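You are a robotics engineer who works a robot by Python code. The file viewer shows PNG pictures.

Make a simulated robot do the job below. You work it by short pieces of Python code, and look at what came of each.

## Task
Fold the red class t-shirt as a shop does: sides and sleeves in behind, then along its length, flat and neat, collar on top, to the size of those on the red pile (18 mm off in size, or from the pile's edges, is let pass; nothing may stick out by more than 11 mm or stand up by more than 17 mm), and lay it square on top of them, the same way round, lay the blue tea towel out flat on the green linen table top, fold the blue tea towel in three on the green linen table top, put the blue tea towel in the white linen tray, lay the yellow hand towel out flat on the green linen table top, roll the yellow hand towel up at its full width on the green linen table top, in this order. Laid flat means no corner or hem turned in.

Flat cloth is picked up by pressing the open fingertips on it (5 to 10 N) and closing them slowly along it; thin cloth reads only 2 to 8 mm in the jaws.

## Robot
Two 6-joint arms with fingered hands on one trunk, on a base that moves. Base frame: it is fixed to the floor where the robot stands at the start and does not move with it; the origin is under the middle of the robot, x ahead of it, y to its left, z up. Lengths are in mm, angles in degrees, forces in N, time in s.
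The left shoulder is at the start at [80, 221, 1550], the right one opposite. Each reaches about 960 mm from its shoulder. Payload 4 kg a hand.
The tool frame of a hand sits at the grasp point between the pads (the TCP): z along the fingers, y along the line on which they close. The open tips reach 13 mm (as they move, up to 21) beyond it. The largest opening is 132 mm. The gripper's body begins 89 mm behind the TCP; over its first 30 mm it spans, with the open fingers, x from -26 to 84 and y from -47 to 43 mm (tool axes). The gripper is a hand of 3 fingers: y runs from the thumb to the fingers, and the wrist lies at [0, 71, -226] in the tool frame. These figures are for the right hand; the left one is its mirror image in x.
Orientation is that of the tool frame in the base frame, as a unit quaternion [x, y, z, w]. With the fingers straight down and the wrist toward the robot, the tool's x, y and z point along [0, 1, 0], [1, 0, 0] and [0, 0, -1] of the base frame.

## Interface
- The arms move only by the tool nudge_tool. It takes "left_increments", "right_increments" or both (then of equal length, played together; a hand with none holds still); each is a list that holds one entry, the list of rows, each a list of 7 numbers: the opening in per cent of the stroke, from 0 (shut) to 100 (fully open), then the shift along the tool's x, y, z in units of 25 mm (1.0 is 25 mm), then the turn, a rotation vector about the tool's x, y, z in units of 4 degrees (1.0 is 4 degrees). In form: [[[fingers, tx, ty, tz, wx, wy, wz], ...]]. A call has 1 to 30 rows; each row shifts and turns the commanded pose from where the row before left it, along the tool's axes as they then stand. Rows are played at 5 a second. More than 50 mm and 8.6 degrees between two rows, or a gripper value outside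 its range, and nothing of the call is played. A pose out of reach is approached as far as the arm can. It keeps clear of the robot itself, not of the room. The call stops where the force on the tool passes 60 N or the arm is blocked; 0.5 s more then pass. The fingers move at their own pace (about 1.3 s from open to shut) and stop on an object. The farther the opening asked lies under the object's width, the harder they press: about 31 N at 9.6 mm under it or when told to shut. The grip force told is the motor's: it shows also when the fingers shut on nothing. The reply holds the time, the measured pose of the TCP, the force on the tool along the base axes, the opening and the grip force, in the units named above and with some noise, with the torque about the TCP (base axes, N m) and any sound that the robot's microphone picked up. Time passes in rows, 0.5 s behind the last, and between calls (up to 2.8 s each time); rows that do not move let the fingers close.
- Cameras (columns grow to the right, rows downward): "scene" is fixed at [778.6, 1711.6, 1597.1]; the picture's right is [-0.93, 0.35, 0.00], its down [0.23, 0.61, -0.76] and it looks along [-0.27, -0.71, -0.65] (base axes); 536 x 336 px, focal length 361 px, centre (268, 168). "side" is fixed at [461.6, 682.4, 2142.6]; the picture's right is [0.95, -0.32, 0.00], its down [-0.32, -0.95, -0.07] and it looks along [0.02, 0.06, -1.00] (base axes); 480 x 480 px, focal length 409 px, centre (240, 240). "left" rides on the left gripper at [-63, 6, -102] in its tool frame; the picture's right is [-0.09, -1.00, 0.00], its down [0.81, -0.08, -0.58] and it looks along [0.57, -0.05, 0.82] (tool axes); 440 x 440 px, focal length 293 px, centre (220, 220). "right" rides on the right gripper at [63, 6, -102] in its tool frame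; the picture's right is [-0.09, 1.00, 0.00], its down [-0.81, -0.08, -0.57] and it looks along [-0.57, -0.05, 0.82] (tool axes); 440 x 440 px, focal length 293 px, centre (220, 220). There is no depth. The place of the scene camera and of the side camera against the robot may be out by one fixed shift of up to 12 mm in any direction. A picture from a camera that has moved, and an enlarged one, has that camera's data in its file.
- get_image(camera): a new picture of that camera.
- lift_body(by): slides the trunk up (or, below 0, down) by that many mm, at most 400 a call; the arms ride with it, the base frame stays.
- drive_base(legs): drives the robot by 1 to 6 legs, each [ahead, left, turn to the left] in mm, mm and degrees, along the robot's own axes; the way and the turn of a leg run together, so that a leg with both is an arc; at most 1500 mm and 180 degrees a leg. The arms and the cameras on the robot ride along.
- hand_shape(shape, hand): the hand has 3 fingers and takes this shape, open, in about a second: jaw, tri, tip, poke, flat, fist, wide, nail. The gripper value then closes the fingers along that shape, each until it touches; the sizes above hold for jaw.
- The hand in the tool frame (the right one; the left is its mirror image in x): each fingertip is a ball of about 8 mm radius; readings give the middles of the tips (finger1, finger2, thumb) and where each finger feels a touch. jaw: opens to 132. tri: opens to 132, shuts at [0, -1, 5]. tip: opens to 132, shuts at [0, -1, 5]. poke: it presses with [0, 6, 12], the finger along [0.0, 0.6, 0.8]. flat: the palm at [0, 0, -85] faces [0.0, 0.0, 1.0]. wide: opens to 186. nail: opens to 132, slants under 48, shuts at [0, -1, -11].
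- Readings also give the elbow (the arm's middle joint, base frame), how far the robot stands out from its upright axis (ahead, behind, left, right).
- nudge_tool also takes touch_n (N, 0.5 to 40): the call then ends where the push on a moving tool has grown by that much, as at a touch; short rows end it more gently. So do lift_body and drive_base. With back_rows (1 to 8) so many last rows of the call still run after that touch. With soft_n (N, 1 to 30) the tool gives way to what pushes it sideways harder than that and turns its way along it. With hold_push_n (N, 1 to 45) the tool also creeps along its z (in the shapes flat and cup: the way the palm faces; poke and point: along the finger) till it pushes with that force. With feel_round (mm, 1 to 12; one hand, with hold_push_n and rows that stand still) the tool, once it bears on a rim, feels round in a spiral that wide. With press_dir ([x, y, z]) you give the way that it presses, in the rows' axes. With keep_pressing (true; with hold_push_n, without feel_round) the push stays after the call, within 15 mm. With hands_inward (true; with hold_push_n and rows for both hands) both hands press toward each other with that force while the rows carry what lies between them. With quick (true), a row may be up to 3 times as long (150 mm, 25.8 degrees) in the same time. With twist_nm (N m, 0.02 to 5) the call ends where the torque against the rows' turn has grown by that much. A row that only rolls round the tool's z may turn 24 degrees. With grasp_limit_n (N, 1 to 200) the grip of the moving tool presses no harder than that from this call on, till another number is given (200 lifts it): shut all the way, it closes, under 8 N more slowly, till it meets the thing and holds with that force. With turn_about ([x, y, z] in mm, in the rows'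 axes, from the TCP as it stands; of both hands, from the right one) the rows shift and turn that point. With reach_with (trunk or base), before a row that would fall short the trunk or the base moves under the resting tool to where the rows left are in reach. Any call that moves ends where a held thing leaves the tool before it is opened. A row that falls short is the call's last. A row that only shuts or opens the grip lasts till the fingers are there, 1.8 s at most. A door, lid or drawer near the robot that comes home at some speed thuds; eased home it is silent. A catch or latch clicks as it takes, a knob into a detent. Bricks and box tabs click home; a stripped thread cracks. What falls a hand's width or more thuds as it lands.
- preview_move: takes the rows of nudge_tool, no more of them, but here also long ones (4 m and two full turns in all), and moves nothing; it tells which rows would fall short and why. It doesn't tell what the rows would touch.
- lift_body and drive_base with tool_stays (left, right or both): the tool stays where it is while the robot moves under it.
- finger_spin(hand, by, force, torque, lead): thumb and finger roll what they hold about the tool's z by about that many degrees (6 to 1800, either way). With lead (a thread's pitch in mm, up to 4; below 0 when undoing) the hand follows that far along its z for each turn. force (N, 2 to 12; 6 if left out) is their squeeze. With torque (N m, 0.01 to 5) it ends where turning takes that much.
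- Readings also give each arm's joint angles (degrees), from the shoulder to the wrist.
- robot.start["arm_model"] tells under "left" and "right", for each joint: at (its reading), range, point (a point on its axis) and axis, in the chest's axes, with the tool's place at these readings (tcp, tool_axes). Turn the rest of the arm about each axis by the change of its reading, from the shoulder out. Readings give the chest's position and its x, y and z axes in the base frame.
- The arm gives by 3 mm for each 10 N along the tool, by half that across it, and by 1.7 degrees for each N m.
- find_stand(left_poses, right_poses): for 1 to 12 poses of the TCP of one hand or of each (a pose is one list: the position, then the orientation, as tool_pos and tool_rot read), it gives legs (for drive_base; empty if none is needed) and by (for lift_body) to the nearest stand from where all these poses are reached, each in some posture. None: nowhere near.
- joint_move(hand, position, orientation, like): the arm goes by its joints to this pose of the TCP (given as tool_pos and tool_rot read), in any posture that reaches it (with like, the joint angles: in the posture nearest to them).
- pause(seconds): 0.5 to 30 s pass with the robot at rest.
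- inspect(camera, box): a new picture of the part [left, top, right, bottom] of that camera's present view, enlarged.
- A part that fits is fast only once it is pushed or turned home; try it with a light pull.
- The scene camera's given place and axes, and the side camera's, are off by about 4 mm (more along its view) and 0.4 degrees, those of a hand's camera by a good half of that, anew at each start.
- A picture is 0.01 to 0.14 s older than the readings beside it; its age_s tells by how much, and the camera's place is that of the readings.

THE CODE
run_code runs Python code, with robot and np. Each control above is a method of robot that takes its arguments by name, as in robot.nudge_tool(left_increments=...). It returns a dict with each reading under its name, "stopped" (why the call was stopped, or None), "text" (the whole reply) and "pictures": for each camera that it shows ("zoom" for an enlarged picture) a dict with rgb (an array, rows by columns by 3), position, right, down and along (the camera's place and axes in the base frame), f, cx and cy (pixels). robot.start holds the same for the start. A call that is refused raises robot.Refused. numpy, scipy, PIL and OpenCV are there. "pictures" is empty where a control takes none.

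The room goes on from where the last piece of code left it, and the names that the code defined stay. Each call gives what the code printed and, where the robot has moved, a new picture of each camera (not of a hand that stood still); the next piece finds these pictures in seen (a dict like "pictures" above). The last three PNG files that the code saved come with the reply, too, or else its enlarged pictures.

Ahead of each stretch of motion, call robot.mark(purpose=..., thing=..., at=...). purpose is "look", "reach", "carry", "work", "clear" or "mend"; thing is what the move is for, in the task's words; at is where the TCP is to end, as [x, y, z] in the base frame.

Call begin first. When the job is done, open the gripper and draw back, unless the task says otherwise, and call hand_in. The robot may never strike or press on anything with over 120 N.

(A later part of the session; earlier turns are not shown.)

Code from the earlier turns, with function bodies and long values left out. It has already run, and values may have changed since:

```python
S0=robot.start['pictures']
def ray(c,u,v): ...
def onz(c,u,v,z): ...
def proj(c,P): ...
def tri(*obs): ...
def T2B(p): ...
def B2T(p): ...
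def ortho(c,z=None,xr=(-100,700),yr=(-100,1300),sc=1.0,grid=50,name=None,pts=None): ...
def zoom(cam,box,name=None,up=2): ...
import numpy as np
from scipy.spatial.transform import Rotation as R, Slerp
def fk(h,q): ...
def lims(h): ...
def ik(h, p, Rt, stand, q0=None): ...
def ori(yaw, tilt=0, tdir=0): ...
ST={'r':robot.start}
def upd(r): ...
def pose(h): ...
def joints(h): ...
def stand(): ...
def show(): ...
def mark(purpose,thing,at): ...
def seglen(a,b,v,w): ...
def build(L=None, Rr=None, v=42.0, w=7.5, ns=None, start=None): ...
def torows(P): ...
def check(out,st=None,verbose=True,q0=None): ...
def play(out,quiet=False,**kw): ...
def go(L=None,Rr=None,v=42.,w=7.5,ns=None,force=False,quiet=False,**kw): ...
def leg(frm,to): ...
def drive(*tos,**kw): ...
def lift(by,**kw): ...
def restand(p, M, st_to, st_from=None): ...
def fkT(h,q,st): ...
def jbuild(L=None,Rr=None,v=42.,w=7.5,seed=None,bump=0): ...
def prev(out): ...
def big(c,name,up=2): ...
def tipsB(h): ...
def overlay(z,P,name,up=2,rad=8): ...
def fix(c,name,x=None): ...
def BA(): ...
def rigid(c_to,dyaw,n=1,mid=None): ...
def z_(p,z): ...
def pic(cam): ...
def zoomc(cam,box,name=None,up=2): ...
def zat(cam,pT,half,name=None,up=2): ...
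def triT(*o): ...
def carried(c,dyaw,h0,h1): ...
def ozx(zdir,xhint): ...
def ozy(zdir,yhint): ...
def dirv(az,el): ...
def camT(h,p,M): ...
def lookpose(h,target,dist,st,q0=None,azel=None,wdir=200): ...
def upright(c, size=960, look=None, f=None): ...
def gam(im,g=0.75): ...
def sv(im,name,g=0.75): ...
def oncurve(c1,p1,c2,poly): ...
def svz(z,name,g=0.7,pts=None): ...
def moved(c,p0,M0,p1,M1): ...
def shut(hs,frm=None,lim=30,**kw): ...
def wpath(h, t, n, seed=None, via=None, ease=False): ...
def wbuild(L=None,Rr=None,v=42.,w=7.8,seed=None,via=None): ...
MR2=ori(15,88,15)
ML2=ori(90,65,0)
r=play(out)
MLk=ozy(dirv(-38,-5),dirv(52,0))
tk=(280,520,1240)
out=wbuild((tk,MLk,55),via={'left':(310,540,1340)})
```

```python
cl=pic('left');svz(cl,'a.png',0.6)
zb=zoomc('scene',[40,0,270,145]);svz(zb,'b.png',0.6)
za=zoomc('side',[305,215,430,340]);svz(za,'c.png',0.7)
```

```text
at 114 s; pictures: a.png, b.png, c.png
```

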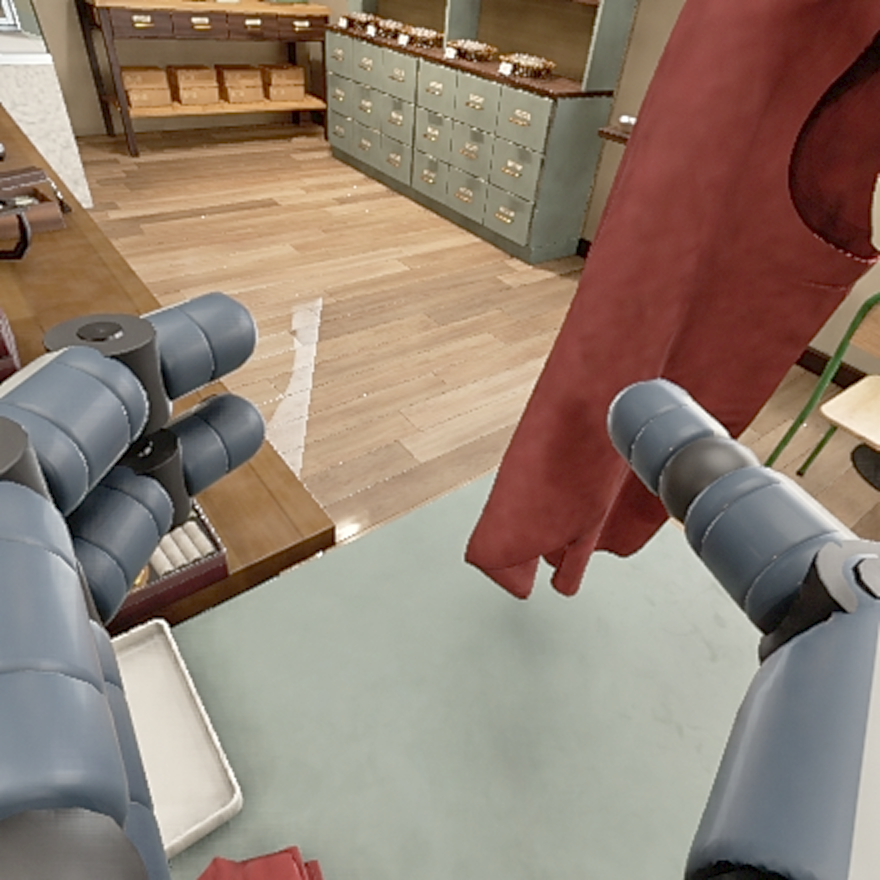

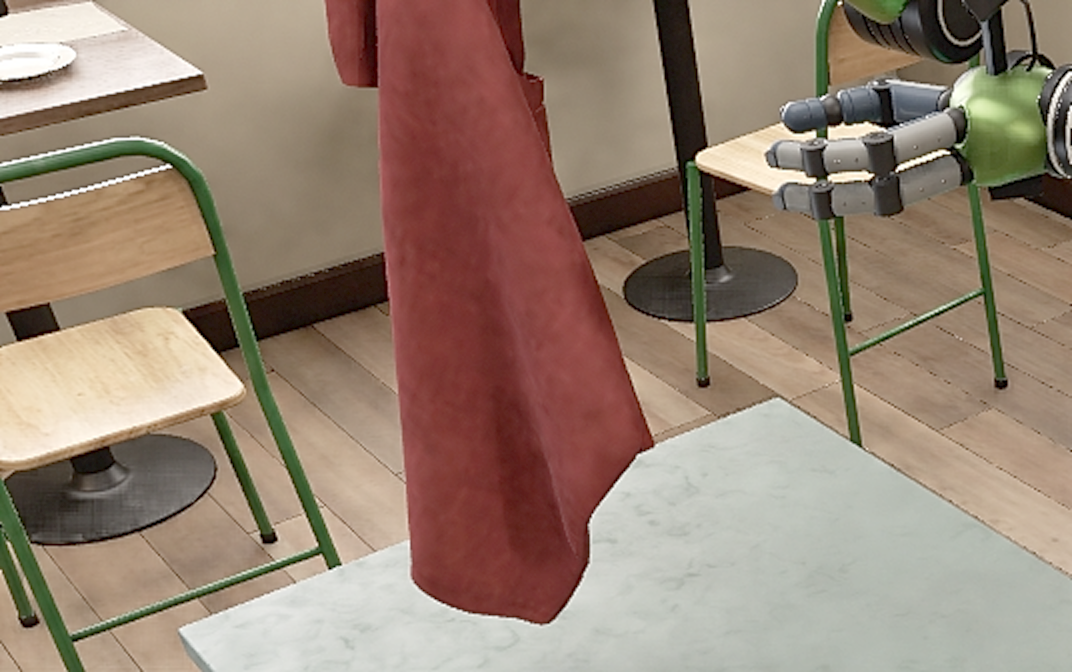

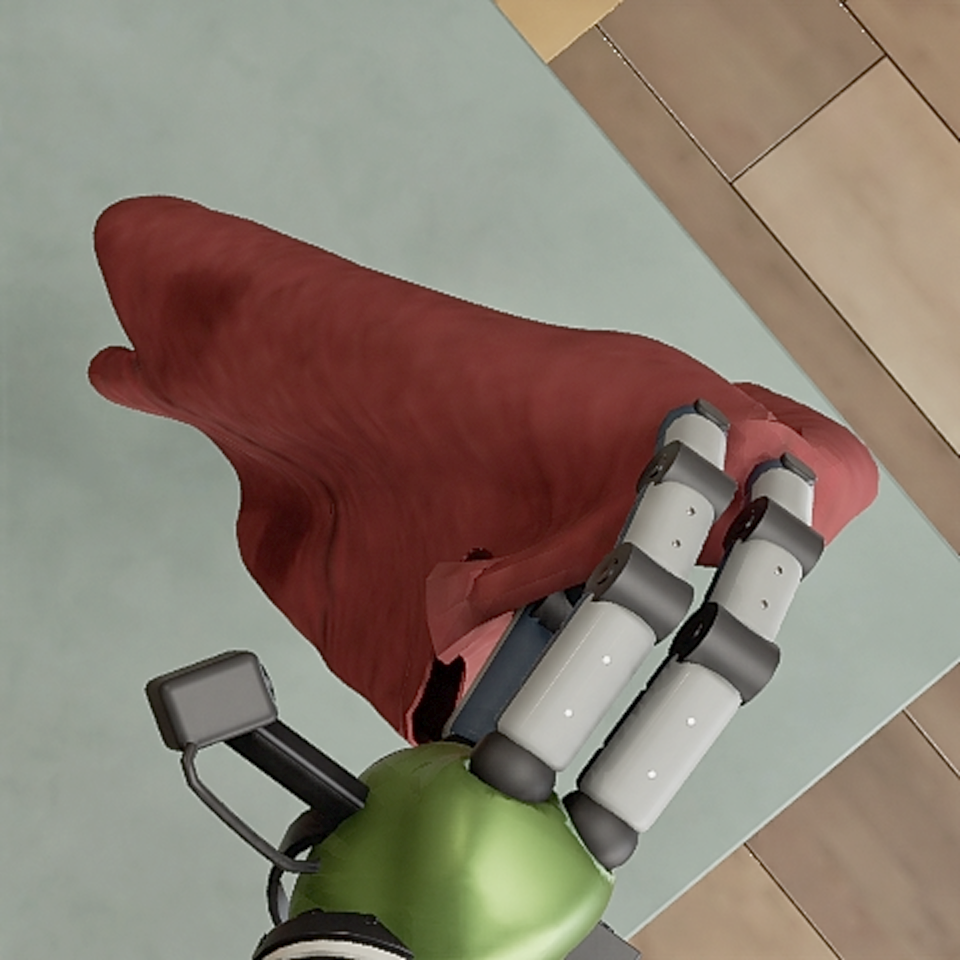

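```python
cr=pic('right');svz(cr,'a.png',0.6)
zl=zoomc('left',[260,0,440,180]);svz(zl,'b.png',0.5)
```

```text
at 116 s; pictures: a.png, b.png
```

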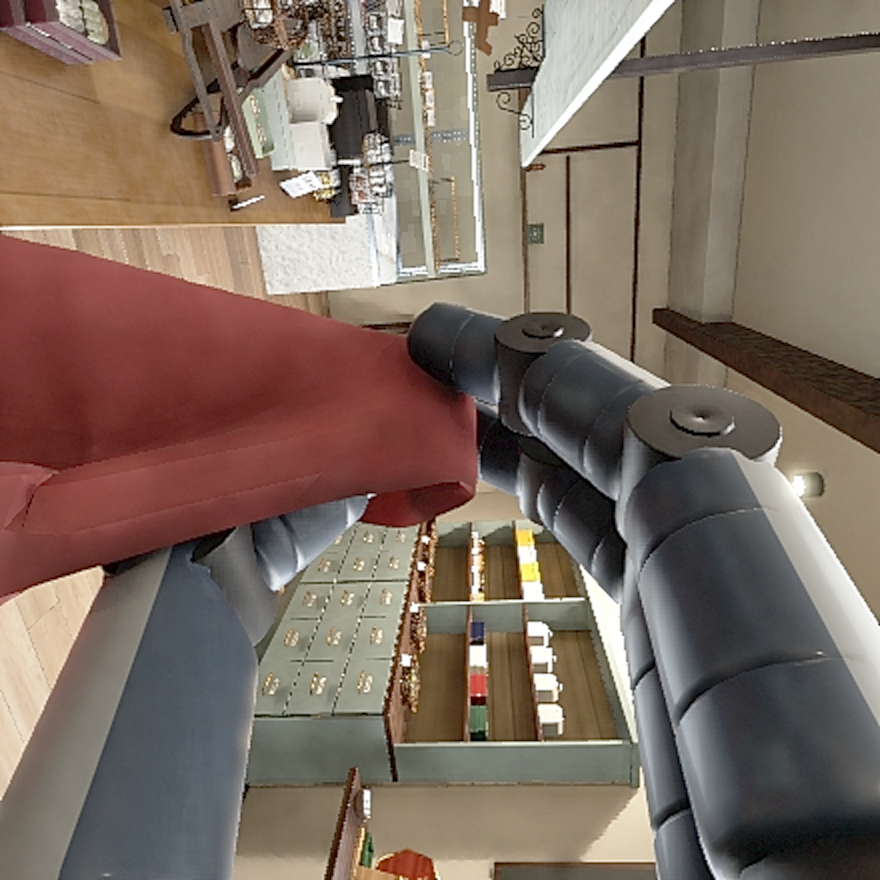

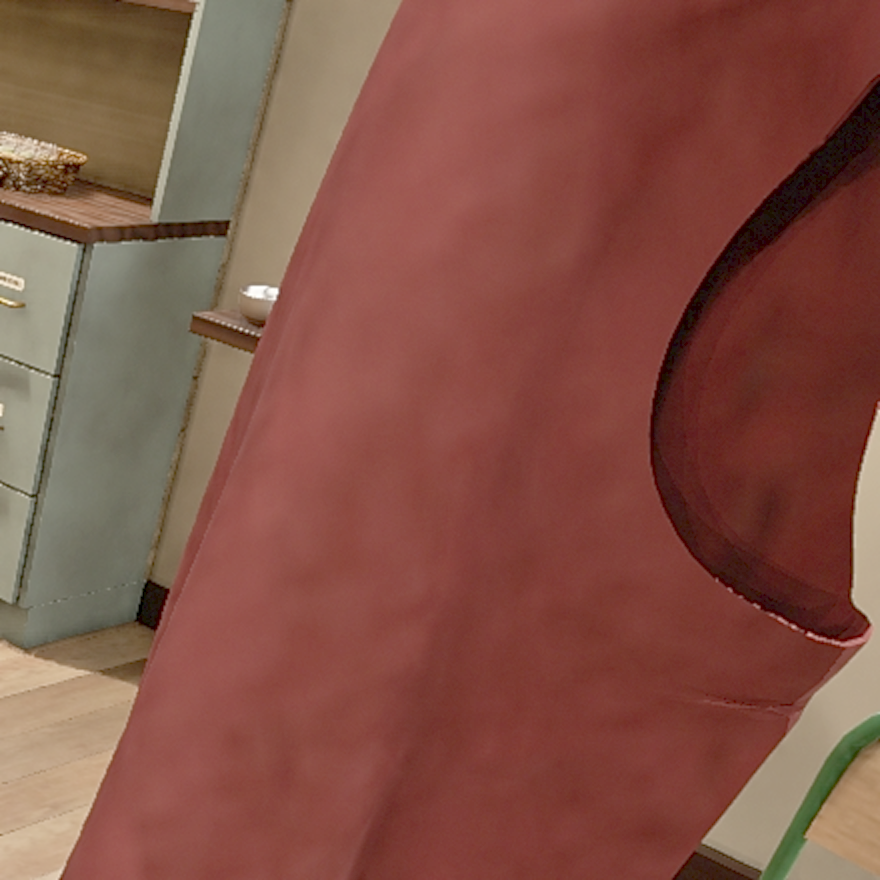

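```python
zl=zoomc('left',[215,215,345,325]);svz(zl,'a.png',0.5)
zb2=zoomc('scene',[105,75,205,140]);svz(zb2,'b.png',0.55)
hA2=pose('right')[0]
for n,ps,pl_ in [('1',(412,580),(465,558)),('2',(547,623),(527,597)),('2b',(547,623),(465,558)),('3',(652,445),(570,597)),('3b',(652,445),(635,553)),('3c',(652,445),(527,597)),('4',(588,560),(527,597)),('neck',(540,78),(876,258))]:
    X,e=triT((zb,*ps),(cl,*pl_));print(n,X,e,round(np.linalg.norm(X-hA2)),(proj(za,T2B(X))*2).round())
```

```text
1 [469.2 302.1 896.7] [34.1, 34.1] 483 [414. 258.]
2 [399.4 281.  839.3] [2.2, 2.2] 530 [277. 410.]
2b [430.5 345.4 895.6] [11.5, 11.5] 481 [269. 234.]
3 [321.1 356.5 995.4] [0.5, 0.5] 384 [ 85. 383.]
3b [310.8 308.  987.7] [21.0, 21.0] 387 [144. 505.]
3c [ 333.4  387.  1010.6] [2.9, 2.9] 375 [ 66. 296.]
4 [372.9 323.2 905.6] [1.4, 1.4] 465 [198. 368.]
neck [ 295.3  239.2 1213.9] [1.0, 1.0] 178 [410. 747.]
at 116 s; pictures: a.png, b.png
```

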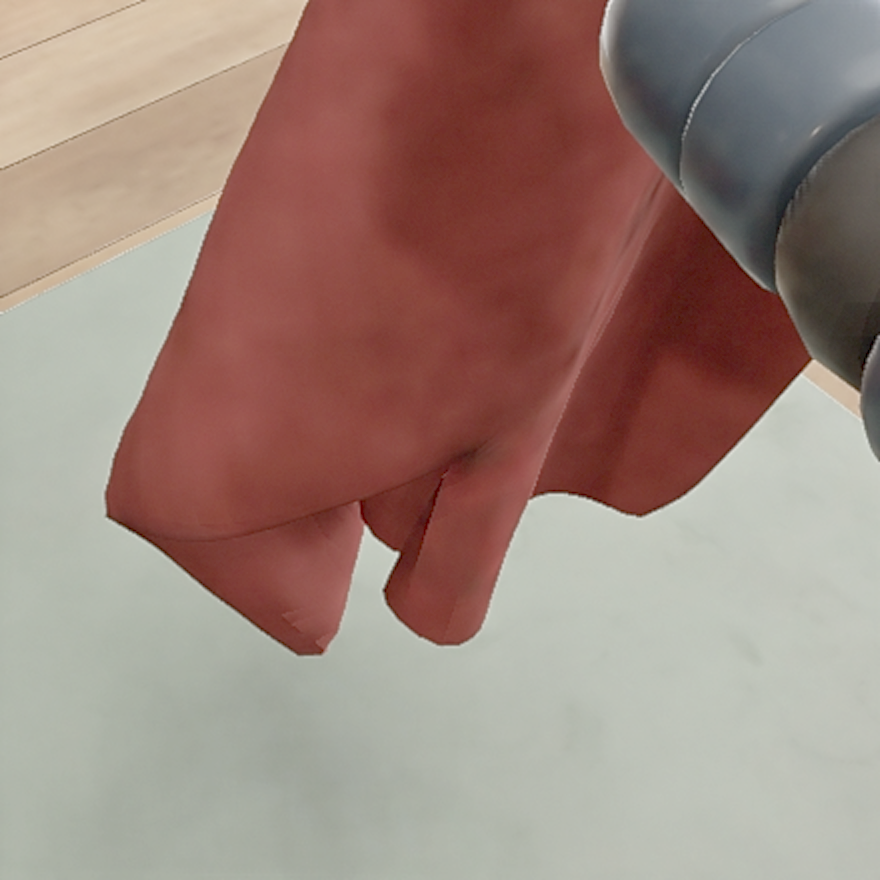

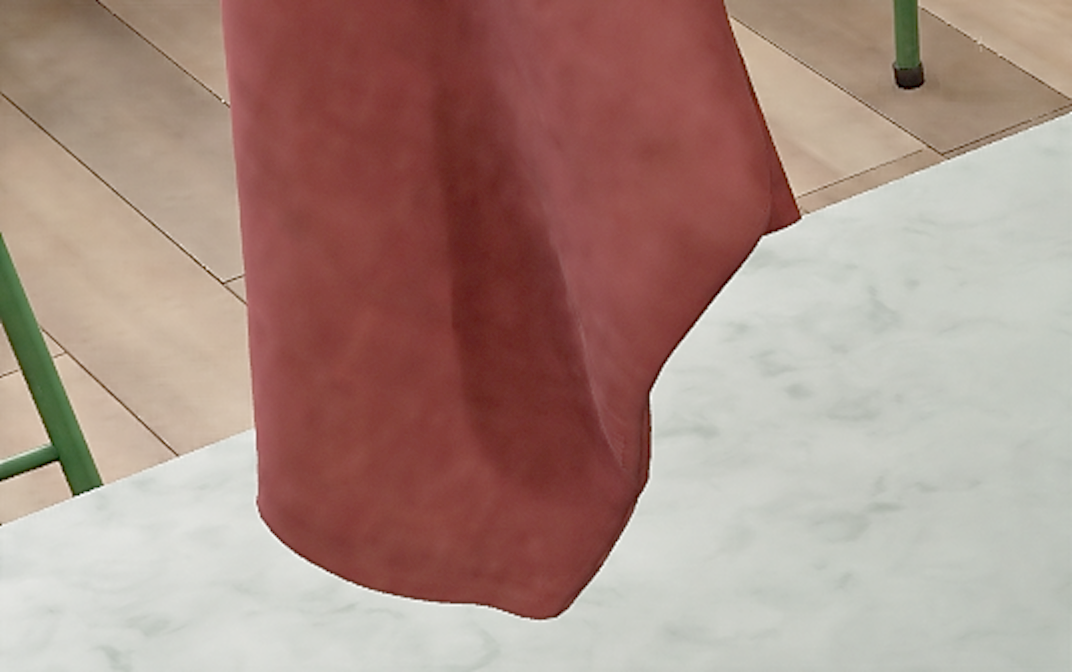

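```python
topedge=[(412,745),(370,700),(328,662),(280,615),(240,560),(238,520),(240,490),(215,450),(190,425),(130,405),(92,385)]
for p in [(876,258),(845,292),(815,335),(790,370),(760,405),(735,437),(665,522),(635,553)]:
    X,e,q=oncurve(cl,p,za,topedge);print(p,X,e,q,round(np.linalg.norm(X-hA2)))
print('front neck low',triT((cl,790,175),(za,440,660)))
# floor round the right end
sc=fix(S0['scene'],'scene')
for n,uv in dict(chair1=(62,165),chair1b=(112,122),chair2=(190,84),chair2b=(223,90),chair2c=(255,84),foot=(66,106),bin=(335,97)).items(): print(n,B2T(onz(sc,*uv,0)).round())
```

```text
(876, 258) [ 295.4  239.5 1215. ] 0.4 [412. 745.] 176
(845, 292) [ 298.   245.3 1196.9] 0.0 [388. 719.] 190
(815, 335) [ 302.7  236.3 1167.2] 0.0 [391. 722.] 218
(790, 370) [ 307.1  229.2 1139.4] 0.0 [391. 722.] 244
(760, 405) [ 308.1  244.  1118.5] 0.0 [346. 678.] 261
(735, 437) [ 309.9  251.2 1095.1] 0.0 [317. 651.] 282
(665, 522) [ 320.9  263.2 1013.2] 0.0 [260. 588.] 360
(635, 553) [328.3 269.7 975.2] 0.0 [240. 555.] 396
front neck low (array([ 325.7,  265.3, 1243.4]), [13.6, 13.6])
chair1 [  611. -1001.     0.]
chair1b [  136. -1279.     0.]
chair2 [ -664. -1404.     0.]
chair2b [ -823. -1110.     0.]
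chair2c [-1109. -1004.     0.]
foot [  324. -1772.     0.]
bin [-1475.  -358.     0.]
at 116 s; pictures: none, as the robot has not moved
```

```python
pr0,Mr0=pose('right');rot=-55;A=R.from_euler('z',rot,degrees=True).as_matrix();pr1=np.array([410,350,1365.])
gB=pr1+A@(np.array([309,255,1133])-pr0)
zd=dirv(85+rot,-20);MB=ozy(zd,dirv(175+rot,0))
print(gB,ik('left',gB,MB,stand(),[0,10,100,40,-60,90]),ik('right',pr1,A@Mr0,stand(),joints('right')))
out=wbuild((gB-85*zd,MB,42),(pr1,A@Mr0),via={'left':(250,440,1190)},w=6);check(out);ok=prev(out)
```

```text
[ 352.2526553   384.11086947 1129.1       ] (array([-39.81364633,   3.79542312,  96.92592702, -46.82068017,
       -37.81881951, 151.26388769]), np.float64(0.0), np.float64(20.736112308862772)) (array([ -38.60253444,   34.2000217 ,   93.71757879,  -49.69500181,
       -107.37837673,   53.69687397]), np.float64(0.0), np.float64(7.621623272363735))
left rows 29 err (0, 0) margin (11, 11, array([-12., -11., 136.,  35., -79.,  74.])) jump 6 qend [-51.   1. 105. -53. -50. 156.]
right rows 29 err (0, 0) margin (8, 29, array([ -39.,   34.,   94.,  -50., -107.,   54.])) jump 3 qend [ -39.   34.   94.  -50. -107.   54.]
every row is in reach
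at 116 s; pictures: scene, side
```

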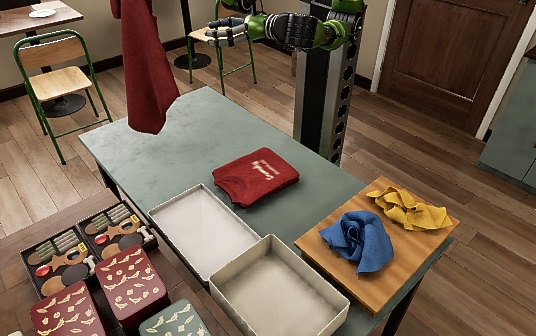

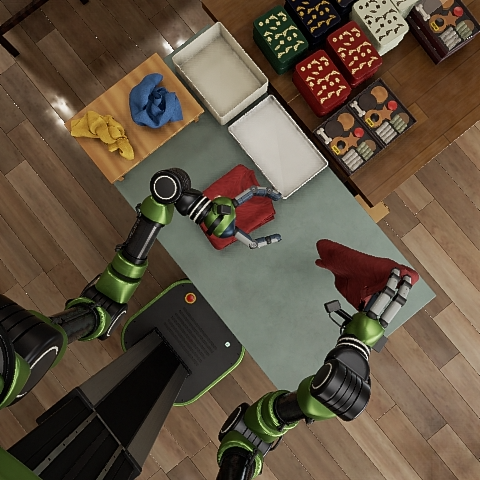

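```python
out=wbuild((gB-85*zd,MB,42),(pr1,A@Mr0),via={'left':(250,440,1190)},w=7.6)
mark('reach','red class t-shirt, other shoulder',gB)
play(out)
pred=[pr1+A@(np.array(p)-pr0) for p in [(295,240,1215),(303,236,1167),(307,232,1135),(310,250,1095),(321,263,1013),(328,270,975)]]
cl=pic('left');svz(cl,'a.png',0.6,pred)
zb=zoomc('scene',[40,0,270,145]);svz(zb,'b.png',0.6,pred)
```

```text
t 119.7 stand [-2.6130e+02  3.7890e+02  4.0000e-01  1.5502e+03] stopped stopped in row 16 (left hand): the arm was blocked (arm near the other arm); the commanded pose is now the measured one
  left [ 251.5  420.1 1182.5] y [-0.12  0.97  0.19] z [ 0.78  0.21 -0.59] w 55.9 g 3.0 F [-0.9 -0.5  0. ] q [-33.  -7. 131.   1. -69. 105.]
  right [ 394.1  322.4 1366.9] y [ 0.08 -0.09  0.99] z [ 0.96 -0.26 -0.1 ] w 0.0 g 30.0 F [ 0.2  0.5 -0.5] q [ -30.   22.  119.  -29. -104.   31.]
at 120 s; pictures: scene, right, left, side, a.png, b.png
```

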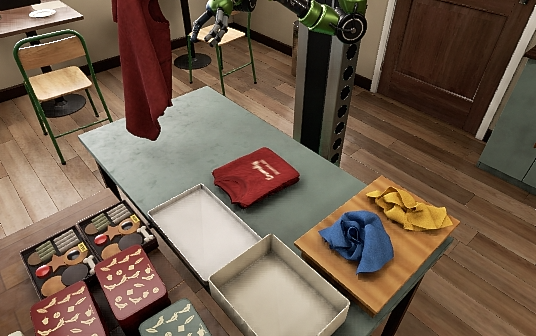

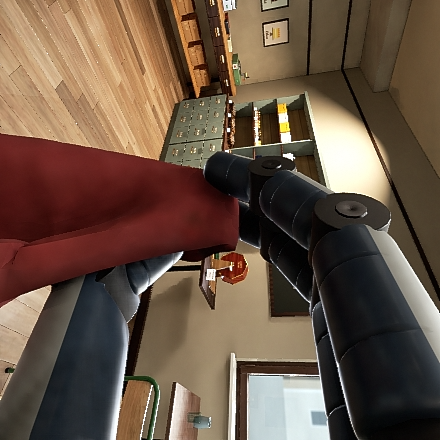

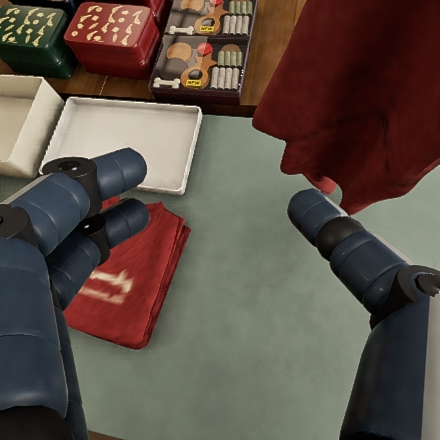

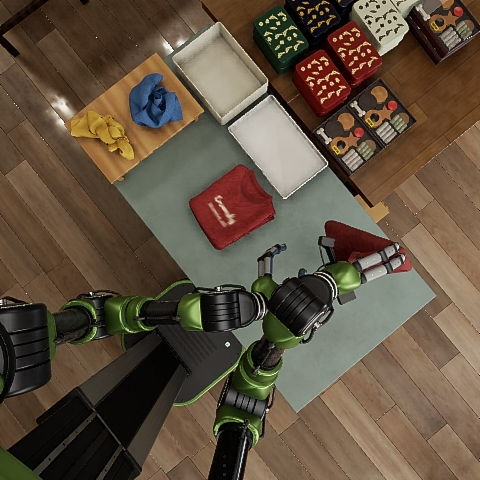

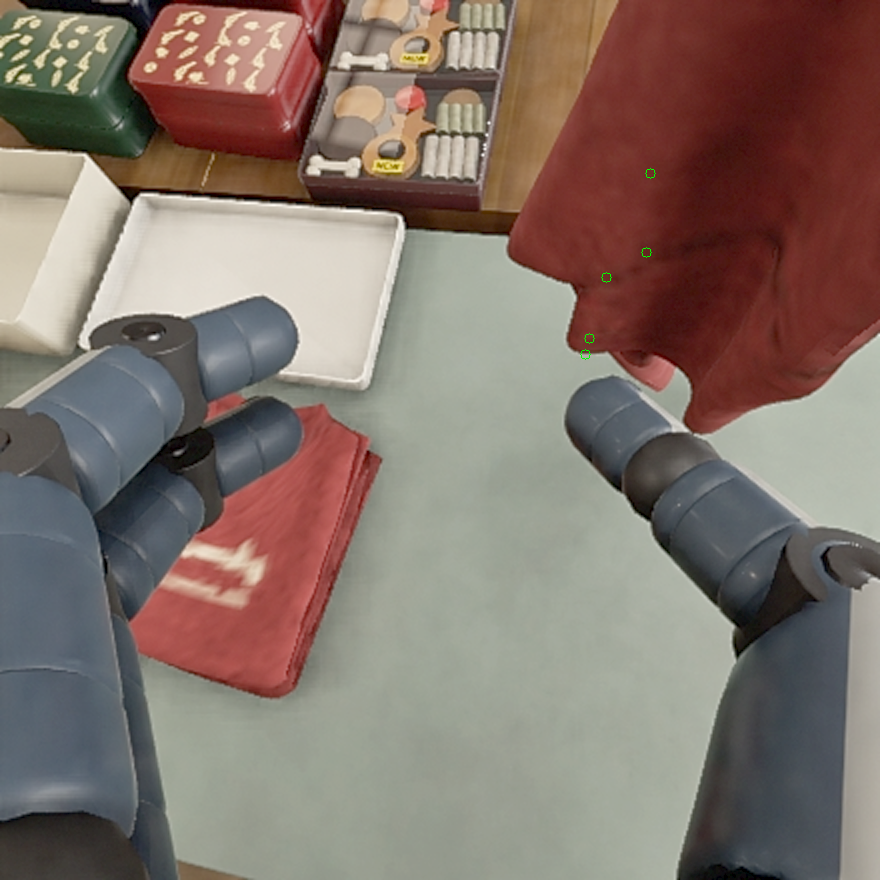

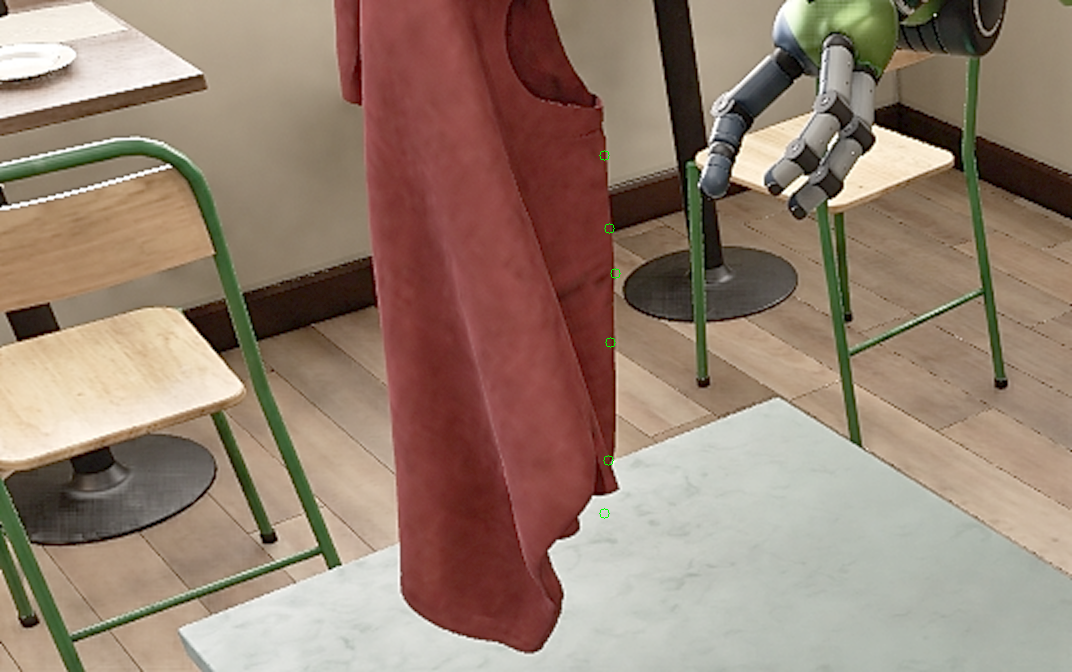

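```python
lib5=r'''
def skel(h,q,st):
    p,M,pts=fkT(h,q,st);s=1 if h=='right' else -1
    palm=p+M@np.array([0,0,-110.]);cam=p+M@np.array([70.*s,6,-110]);
    return [(pts[1],pts[2],65),(pts[2],pts[4],55),(pts[4],palm,50),(palm,p+M@np.array([0,0,-15.]),38),(palm,cam,20)]
def segd(a,b,c,d):
    t=np.linspace(0,1,9)[:,None];A=a+(b-a)*t;u=d-c;s=np.clip((A-c)@u/(u@u),0,1)[:,None];return np.linalg.norm(A-c-s*u,axis=1).min()
def gap(ql,qr,st):
    return min((round(segd(a,b,c,d)-r1-r2),i,j) for i,(a,b,r1) in enumerate(skel('left',ql,st)) for j,(c,d,r2) in enumerate(skel('right',qr,st)))
def check(out,st=None,verbose=True,q0=None):
    st=st or stand();ok=True;Q={}
    n=len(next(iter(out.values())))
    for h in('left','right'):
        q=joints(h) if q0 is None else q0[h];Q[h]=[q]*n
        if h not in out: continue
        worst=(0,0);mm=(999,0);jump=0;Q[h]=[]
        for i,(p,M,g) in enumerate(out[h]):
            q2,e,mg=ik(h,p,M,st,q)
            if i: jump=max(jump,np.abs(q2-q).max())
            q=q2;Q[h].append(q)
            if e>worst[0]:worst=(float(e),i)
            if mg<mm[0]:mm=(round(mg),i,q.round().tolist())
        if worst[0]>2: ok=False
        if verbose:print(h,'rows',n-1,'err',worst,'margin',mm,'jump',round(jump),'qend',q.round())
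    G=[gap(a,b,st)+(i,) for i,(a,b) in enumerate(zip(Q['left'],Q['right']))];g=min(G[1:])
    if g[0]<min(GAPMIN,G[0][0]-1): ok=False
    if verbose: print('gap',g)
    ST['qend']={h:Q[h][-1] for h in Q}
    return ok
GAPMIN=30
'''
open('lib5.py','w').write(lib5);exec(lib5)
s=stand();print(gap(joints('left'),joints('right'),s))
for pr1 in [(410,350,1365),(440,380,1365),(450,300,1365),(470,400,1365)]:
  for rot in (-40,-55):
    A=R.from_euler('z',rot,degrees=True).as_matrix();gB=np.array(pr1)+A@(np.array([309,255,1133])-pr0)
    qr,e,m=ik('right',pr1,A@Mr0,s,joints('right'))
    for dev,el in ((-20,-20),(-20,0),(-35,-10)):
        zd=dirv(85+rot+dev,el);MB=ozy(zd,dirv(175+rot+dev,0))
        rs=[ik('left',gB-k*zd,MB,s,joints('left')) for k in (0,75)]
        print(pr1,rot,dev,el,'R',e,round(m),'L',[(float(x[1]),round(x[2]),gap(x[0],qr,s)) for x in rs],rs[0][0].round())
```

```text
(12, 2, 1)
(410, 350, 1365) -40 -20 -20 R 0.0 13 L [(0.0, 26, (0, 1, 1)), (0.0, 21, (-58, 1, 1))] [-40.   2.  99. -42. -35. 146.]
(410, 350, 1365) -40 -20 0 R 0.0 13 L [(11.0, 0, (35, 1, 0)), (13.5, 0, (-11, 1, 0))] [-42.   1.  89. -82. -26. 172.]
(410, 350, 1365) -40 -35 -10 R 0.0 13 L [(0.0, 48, (50, 1, 1)), (0.0, 34, (11, 1, 1))] [-34.  -4.  99. -15. -13. 112.]
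(410, 350, 1365) -55 -20 -20 R 0.0 8 L [(0.0, 42, (23, 1, 1)), (0.0, 31, (-20, 1, 1))] [-30.  -3. 105.   4. -27. 100.]
(410, 350, 1365) -55 -20 0 R 0.0 8 L [(0.0, 54, (75, 1, 0)), (6.2, 0, (40, 1, 0))] [-32.  -5.  93.  53.   2.  38.]
(410, 350, 1365) -55 -35 -10 R 0.0 8 L [(0.0, 45, (83, 1, 1)), (0.0, 34, (59, 4, 1))] [-22.  -6. 102.  62. -27.  34.]
(440, 380, 1365) -40 -20 -20 R 0.0 16 L [(0.0, 35, (15, 1, 1)), (0.0, 27, (-39, 1, 1))] [-34.   3.  98. -33. -31. 137.]
(440, 380, 1365) -40 -20 0 R 0.0 16 L [(9.4, 0, (52, 1, 0)), (11.4, 0, (14, 1, 0))] [-36.   2.  88. -82. -20. 172.]
(440, 380, 1365) -40 -35 -10 R 0.0 16 L [(0.0, 49, (66, 1, 1)), (0.0, 39, (31, 1, 1))] [-28.  -3.  98.  13. -13.  83.]
(440, 380, 1365) -55 -20 -20 R 0.0 11 L [(0.0, 44, (43, 1, 1)), (0.0, 32, (2, 1, 1))] [-24.  -1. 103.  17. -28.  86.]
(440, 380, 1365) -55 -20 0 R 0.0 11 L [(0.0, 56, (97, 1, 0)), (0.0, 47, (75, 1, 0))] [-25.  -3.  91. 104.  -5. -14.]
(440, 380, 1365) -55 -35 -10 R 0.0 11 L [(0.0, 48, (98, 4, 2)), (0.0, 36, (75, 4, 1))] [-15.  -3.  99.  67. -33.  29.]
(450, 300, 1365) -40 -20 -20 R 0.0 17 L [(0.0, 21, (-1, 1, 1)), (0.0, 19, (-55, 1, 1))] [-42.  12.  87. -46. -34. 151.]
(450, 300, 1365) -40 -20 0 R 0.0 17 L [(16.2, 0, (26, 1, 0)), (16.9, 0, (-16, 1, 0))] [-43.  11.  79. -81. -27. 172.]
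(450, 300, 1365) -40 -35 -10 R 0.0 17 L [(0.0, 48, (45, 1, 1)), (0.0, 31, (2, 1, 1))] [-37.   5.  89. -27. -13. 124.]
(450, 300, 1365) -55 -20 -20 R 0.0 12 L [(0.0, 53, (22, 1, 1)), (0.0, 40, (-29, 1, 1))] [-34.   6.  94.  -3. -26. 107.]
(450, 300, 1365) -55 -20 0 R 0.0 12 L [(5.6, 0, (63, 1, 0)), (6.0, 0, (34, 1, 0))] [-35.   5.  84. -82.  -4. 172.]
(450, 300, 1365) -55 -35 -10 R 0.0 12 L [(0.0, 55, (78, 1, 1)), (0.0, 42, (56, 1, 1))] [-26.   2.  92.  58. -23.  38.]
(470, 400, 1365) -40 -20 -20 R 0.0 19 L [(0.0, 42, (30, 1, 1)), (0.0, 34, (-20, 1, 1))] [-30.   6.  95. -26. -29. 130.]
(470, 400, 1365) -40 -20 0 R 0.0 19 L [(8.8, 0, (68, 1, 0)), (10.0, 0, (35, 1, 0))] [-31.   4.  85. -82. -15. 172.]
(470, 400, 1365) -40 -35 -10 R 0.0 19 L [(0.0, 52, (80, 1, 1)), (0.0, 41, (48, 1, 1))] [-23.   0.  95.  32. -15.  65.]
(470, 400, 1365) -55 -20 -20 R 0.0 14 L [(0.0, 48, (62, 1, 1)), (0.0, 35, (22, 1, 1))] [-20.   2.  99.  25. -29.  77.]
(470, 400, 1365) -55 -20 0 R 0.0 14 L [(0.0, 59, (117, 1, 0)), (0.0, 15, (103, 1, 0))] [-21.   0.  88.  99. -10.  -9.]
(470, 400, 1365) -55 -35 -10 R 0.0 14 L [(0.0, 53, (98, 4, 2)), (0.0, 39, (90, 4, 1))] [-11.   0.  94.  70. -37.  26.]
at 120 s; pictures: none, as the robot has not moved
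```

```python
pr1=np.array([475,400,1365.]);rot=-55;A=R.from_euler('z',rot,degrees=True).as_matrix();gB=pr1+A@(np.array([309,255,1133])-pr0)
dev,el=-24,-15;zd=dirv(85+rot+dev,el);MB=ozy(zd,dirv(175+rot+dev,0))
out=wbuild((gB-70*zd,MB,48),(pr1,A@Mr0),via={'left':(300,445,1155)})
if check(out):
    mark('reach','red class t-shirt, other shoulder',gB)
    play(out)
pred=[pr1+A@(np.array(p)-pr0) for p in [(295,240,1215),(303,236,1167),(307,232,1135),(310,250,1095),(321,263,1013),(328,270,975)]]
cl=pic('left');svz(cl,'a.png',0.6,pred)
zb=zoomc('scene',[40,0,230,120]);svz(zb,'b.png',0.6,pred)
```

```text
left rows 4 err (0, 0) margin (16, 0, [-32.0, -8.0, 131.0, 3.0, -68.0, 104.0]) jump 11 qend [-22.  -8. 109.  30. -26.  70.]
right rows 4 err (0, 0) margin (11, 0, [-31.0, 22.0, 119.0, -29.0, -104.0, 32.0]) jump 16 qend [ -38.   46.   71.  -48. -100.   62.]
gap (26, 1, 1, 1)
t 121.6 stand [-2.6130e+02  3.7890e+02  4.0000e-01  1.5489e+03] stopped None
  left [ 349.1  429.  1145.3] y [-0.1   0.99 -0.  ] z [ 0.96  0.1  -0.26] w 62.7 g 0.1 F [-0.1  0.6  0.1] q [-23.  -8. 109.  28. -26.  71.]
  right [ 474.8  400.4 1364.8] y [ 0.03 -0.02  1.  ] z [ 0.77 -0.64 -0.04] w 0.0 g 30.1 F [ 0.4  0.3 -1.1] q [ -38.   46.   73.  -48. -101.   61.]
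at 122 s; pictures: scene, right, left, side, a.png, b.png
```

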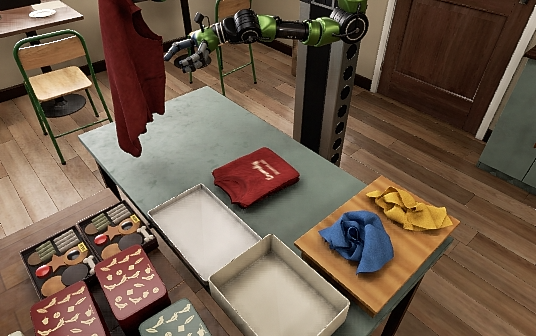

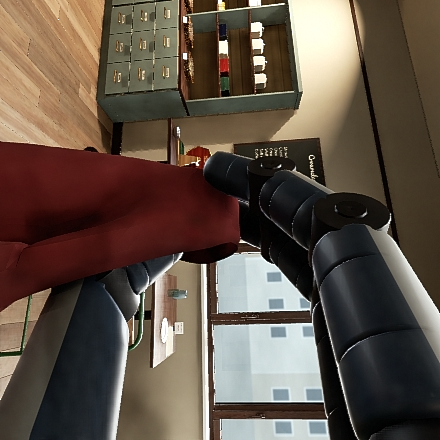

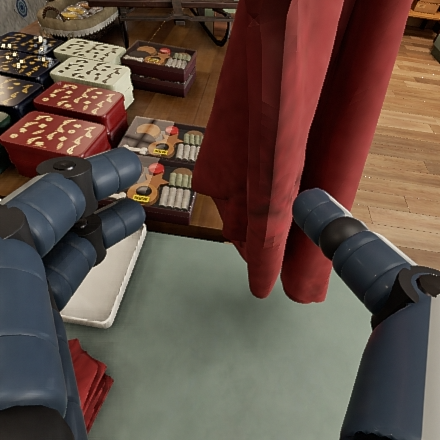

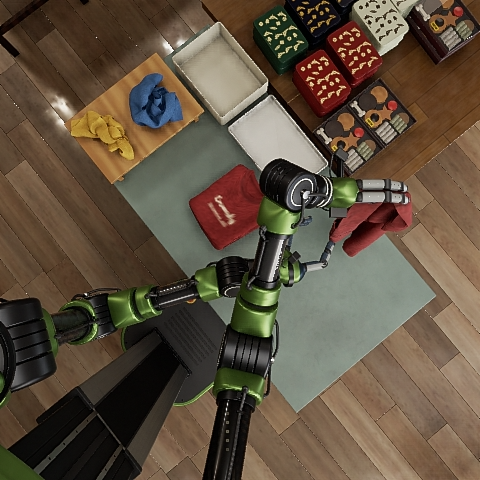

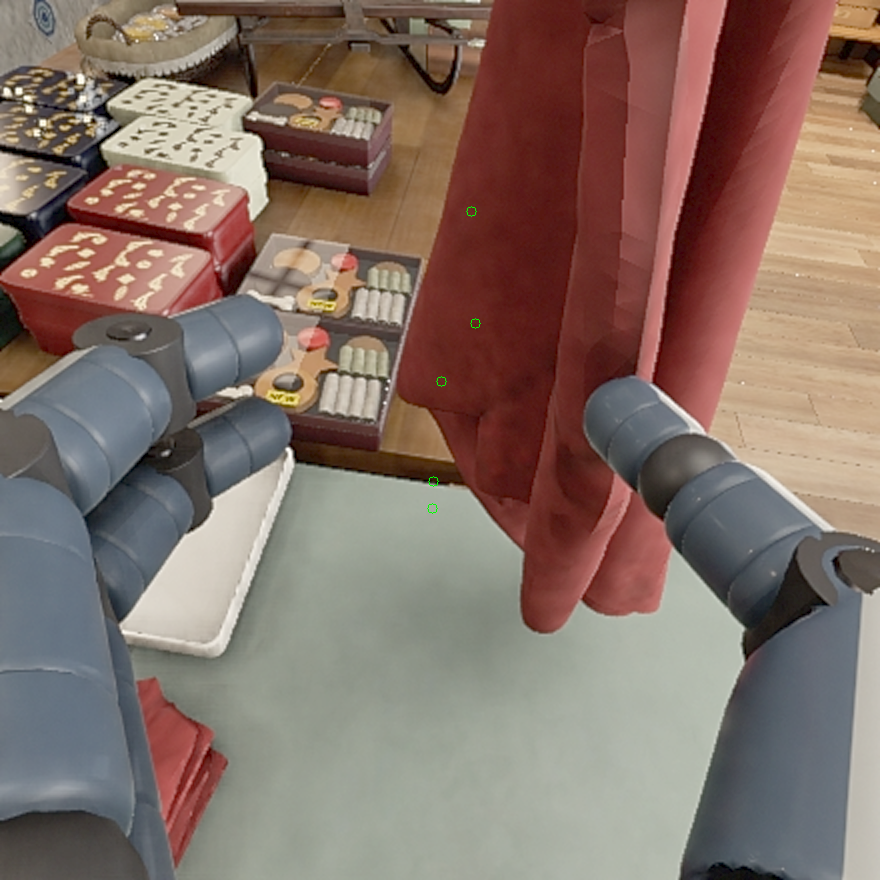

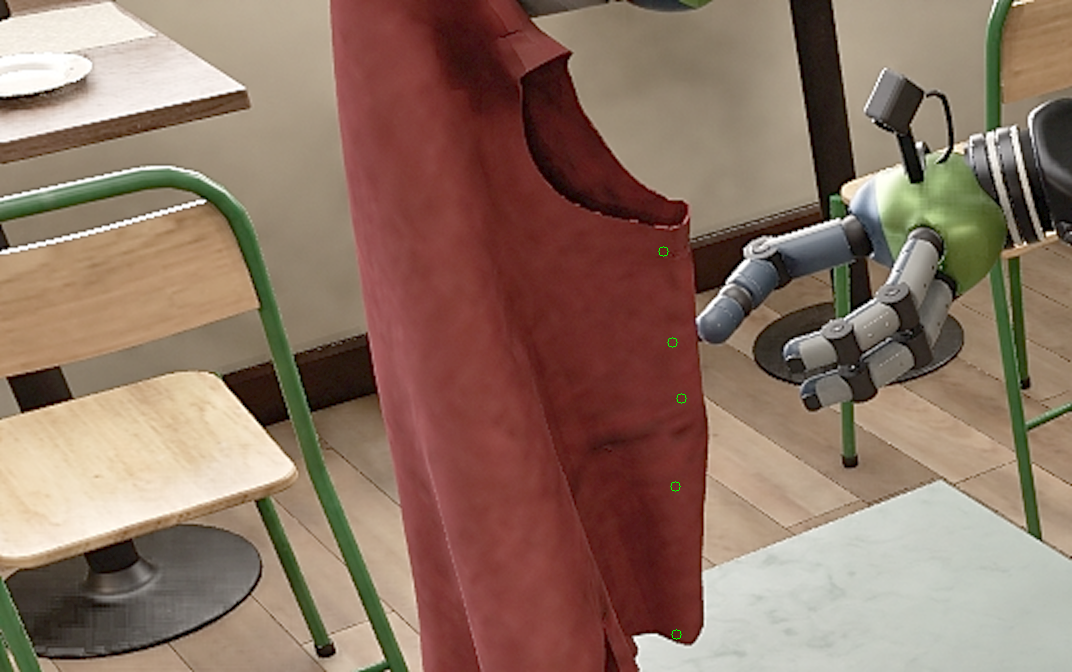

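```python
cl=pic('left');svz(cl,'a.png',0.6)
zb=zoomc('scene',[40,0,230,120]);svz(zb,'b.png',0.6)
```

```text
at 126 s; pictures: a.png, b.png
```

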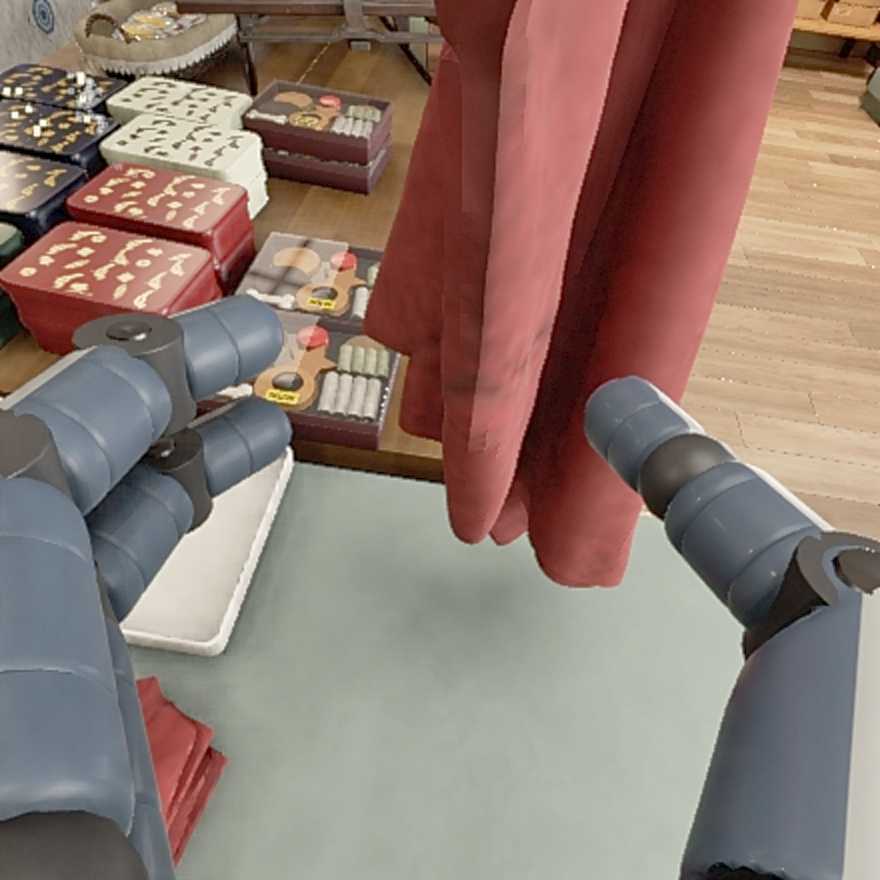

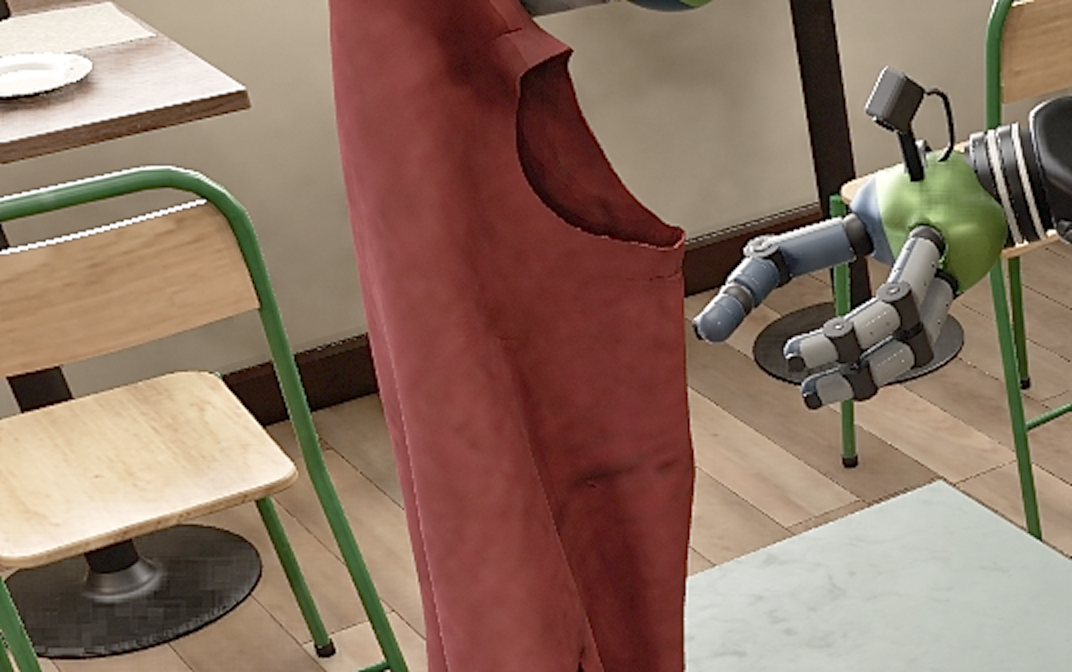

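```python
edge=[(515,0),(503,50),(498,150),(487,280),(478,395),(476,450),(475,540)]
E=[]
for p in [(683,277),(686,350),(689,420),(692,460),(690,520)]:
    X,e,q=oncurve(zb,p,cl,edge);E.append(X);print(p,X,e,q)
pl_,Ml_=pose('left')
tg=E[3]+(E[1]-E[3])/np.linalg.norm(E[1]-E[3])*14+dirv(5,0)*17
print(tg,Ml_.T@(tg-pl_))
go([(tg-30*Ml_[:,2],None,40),(tg,None,36)],v=[25,15],quiet=True)
cl=pic('left');svz(cl,'a.png',0.6)
shut(['left'])
zb=zoomc('scene',[40,0,230,120]);svz(zb,'b.png',0.6)
```

```text
(683, 277) [ 384.7  425.7 1191.8] 0.1 [500. 112.]
(686, 350) [ 389.3  422.4 1154.3] 0.1 [488. 274.]
(689, 420) [ 394.3  419.6 1117.3] 0.1 [480. 372.]
(692, 460) [ 396.2  417.3 1094.7] 0.1 [477. 420.]
(690, 520) [ 402.7  413.6 1060.8] 0.1 [476. 468.]
[ 411.53104378  419.96740951 1108.55713892] [ 19.65052184 -15.35616231  68.57702961]
t 133.4 stand [-2.6130e+02  3.7890e+02  4.0000e-01  1.5491e+03] stopped None
  left [ 412.   417.6 1110.5] y [-0.1   0.99 -0.  ] z [ 0.96  0.1  -0.26] w 10.4 g 30.1 F [ 0.1 -0.4 -0.1] q [-21.   2.  94.  41. -22.  58.]
  right [ 474.8  399.1 1363.9] y [ 0.03 -0.02  1.  ] z [ 0.77 -0.64 -0.04] w 0.0 g 29.8 F [-0.1  0.7 -1.1] q [ -38.   46.   73.  -48. -101.   61.]
left [[-12.2, 6.4, 1.7], [12.1, 7.0, 2.0], [-0.1, -4.6, -1.6]] None
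at 133 s; pictures: scene, left, side, a.png, b.png
```

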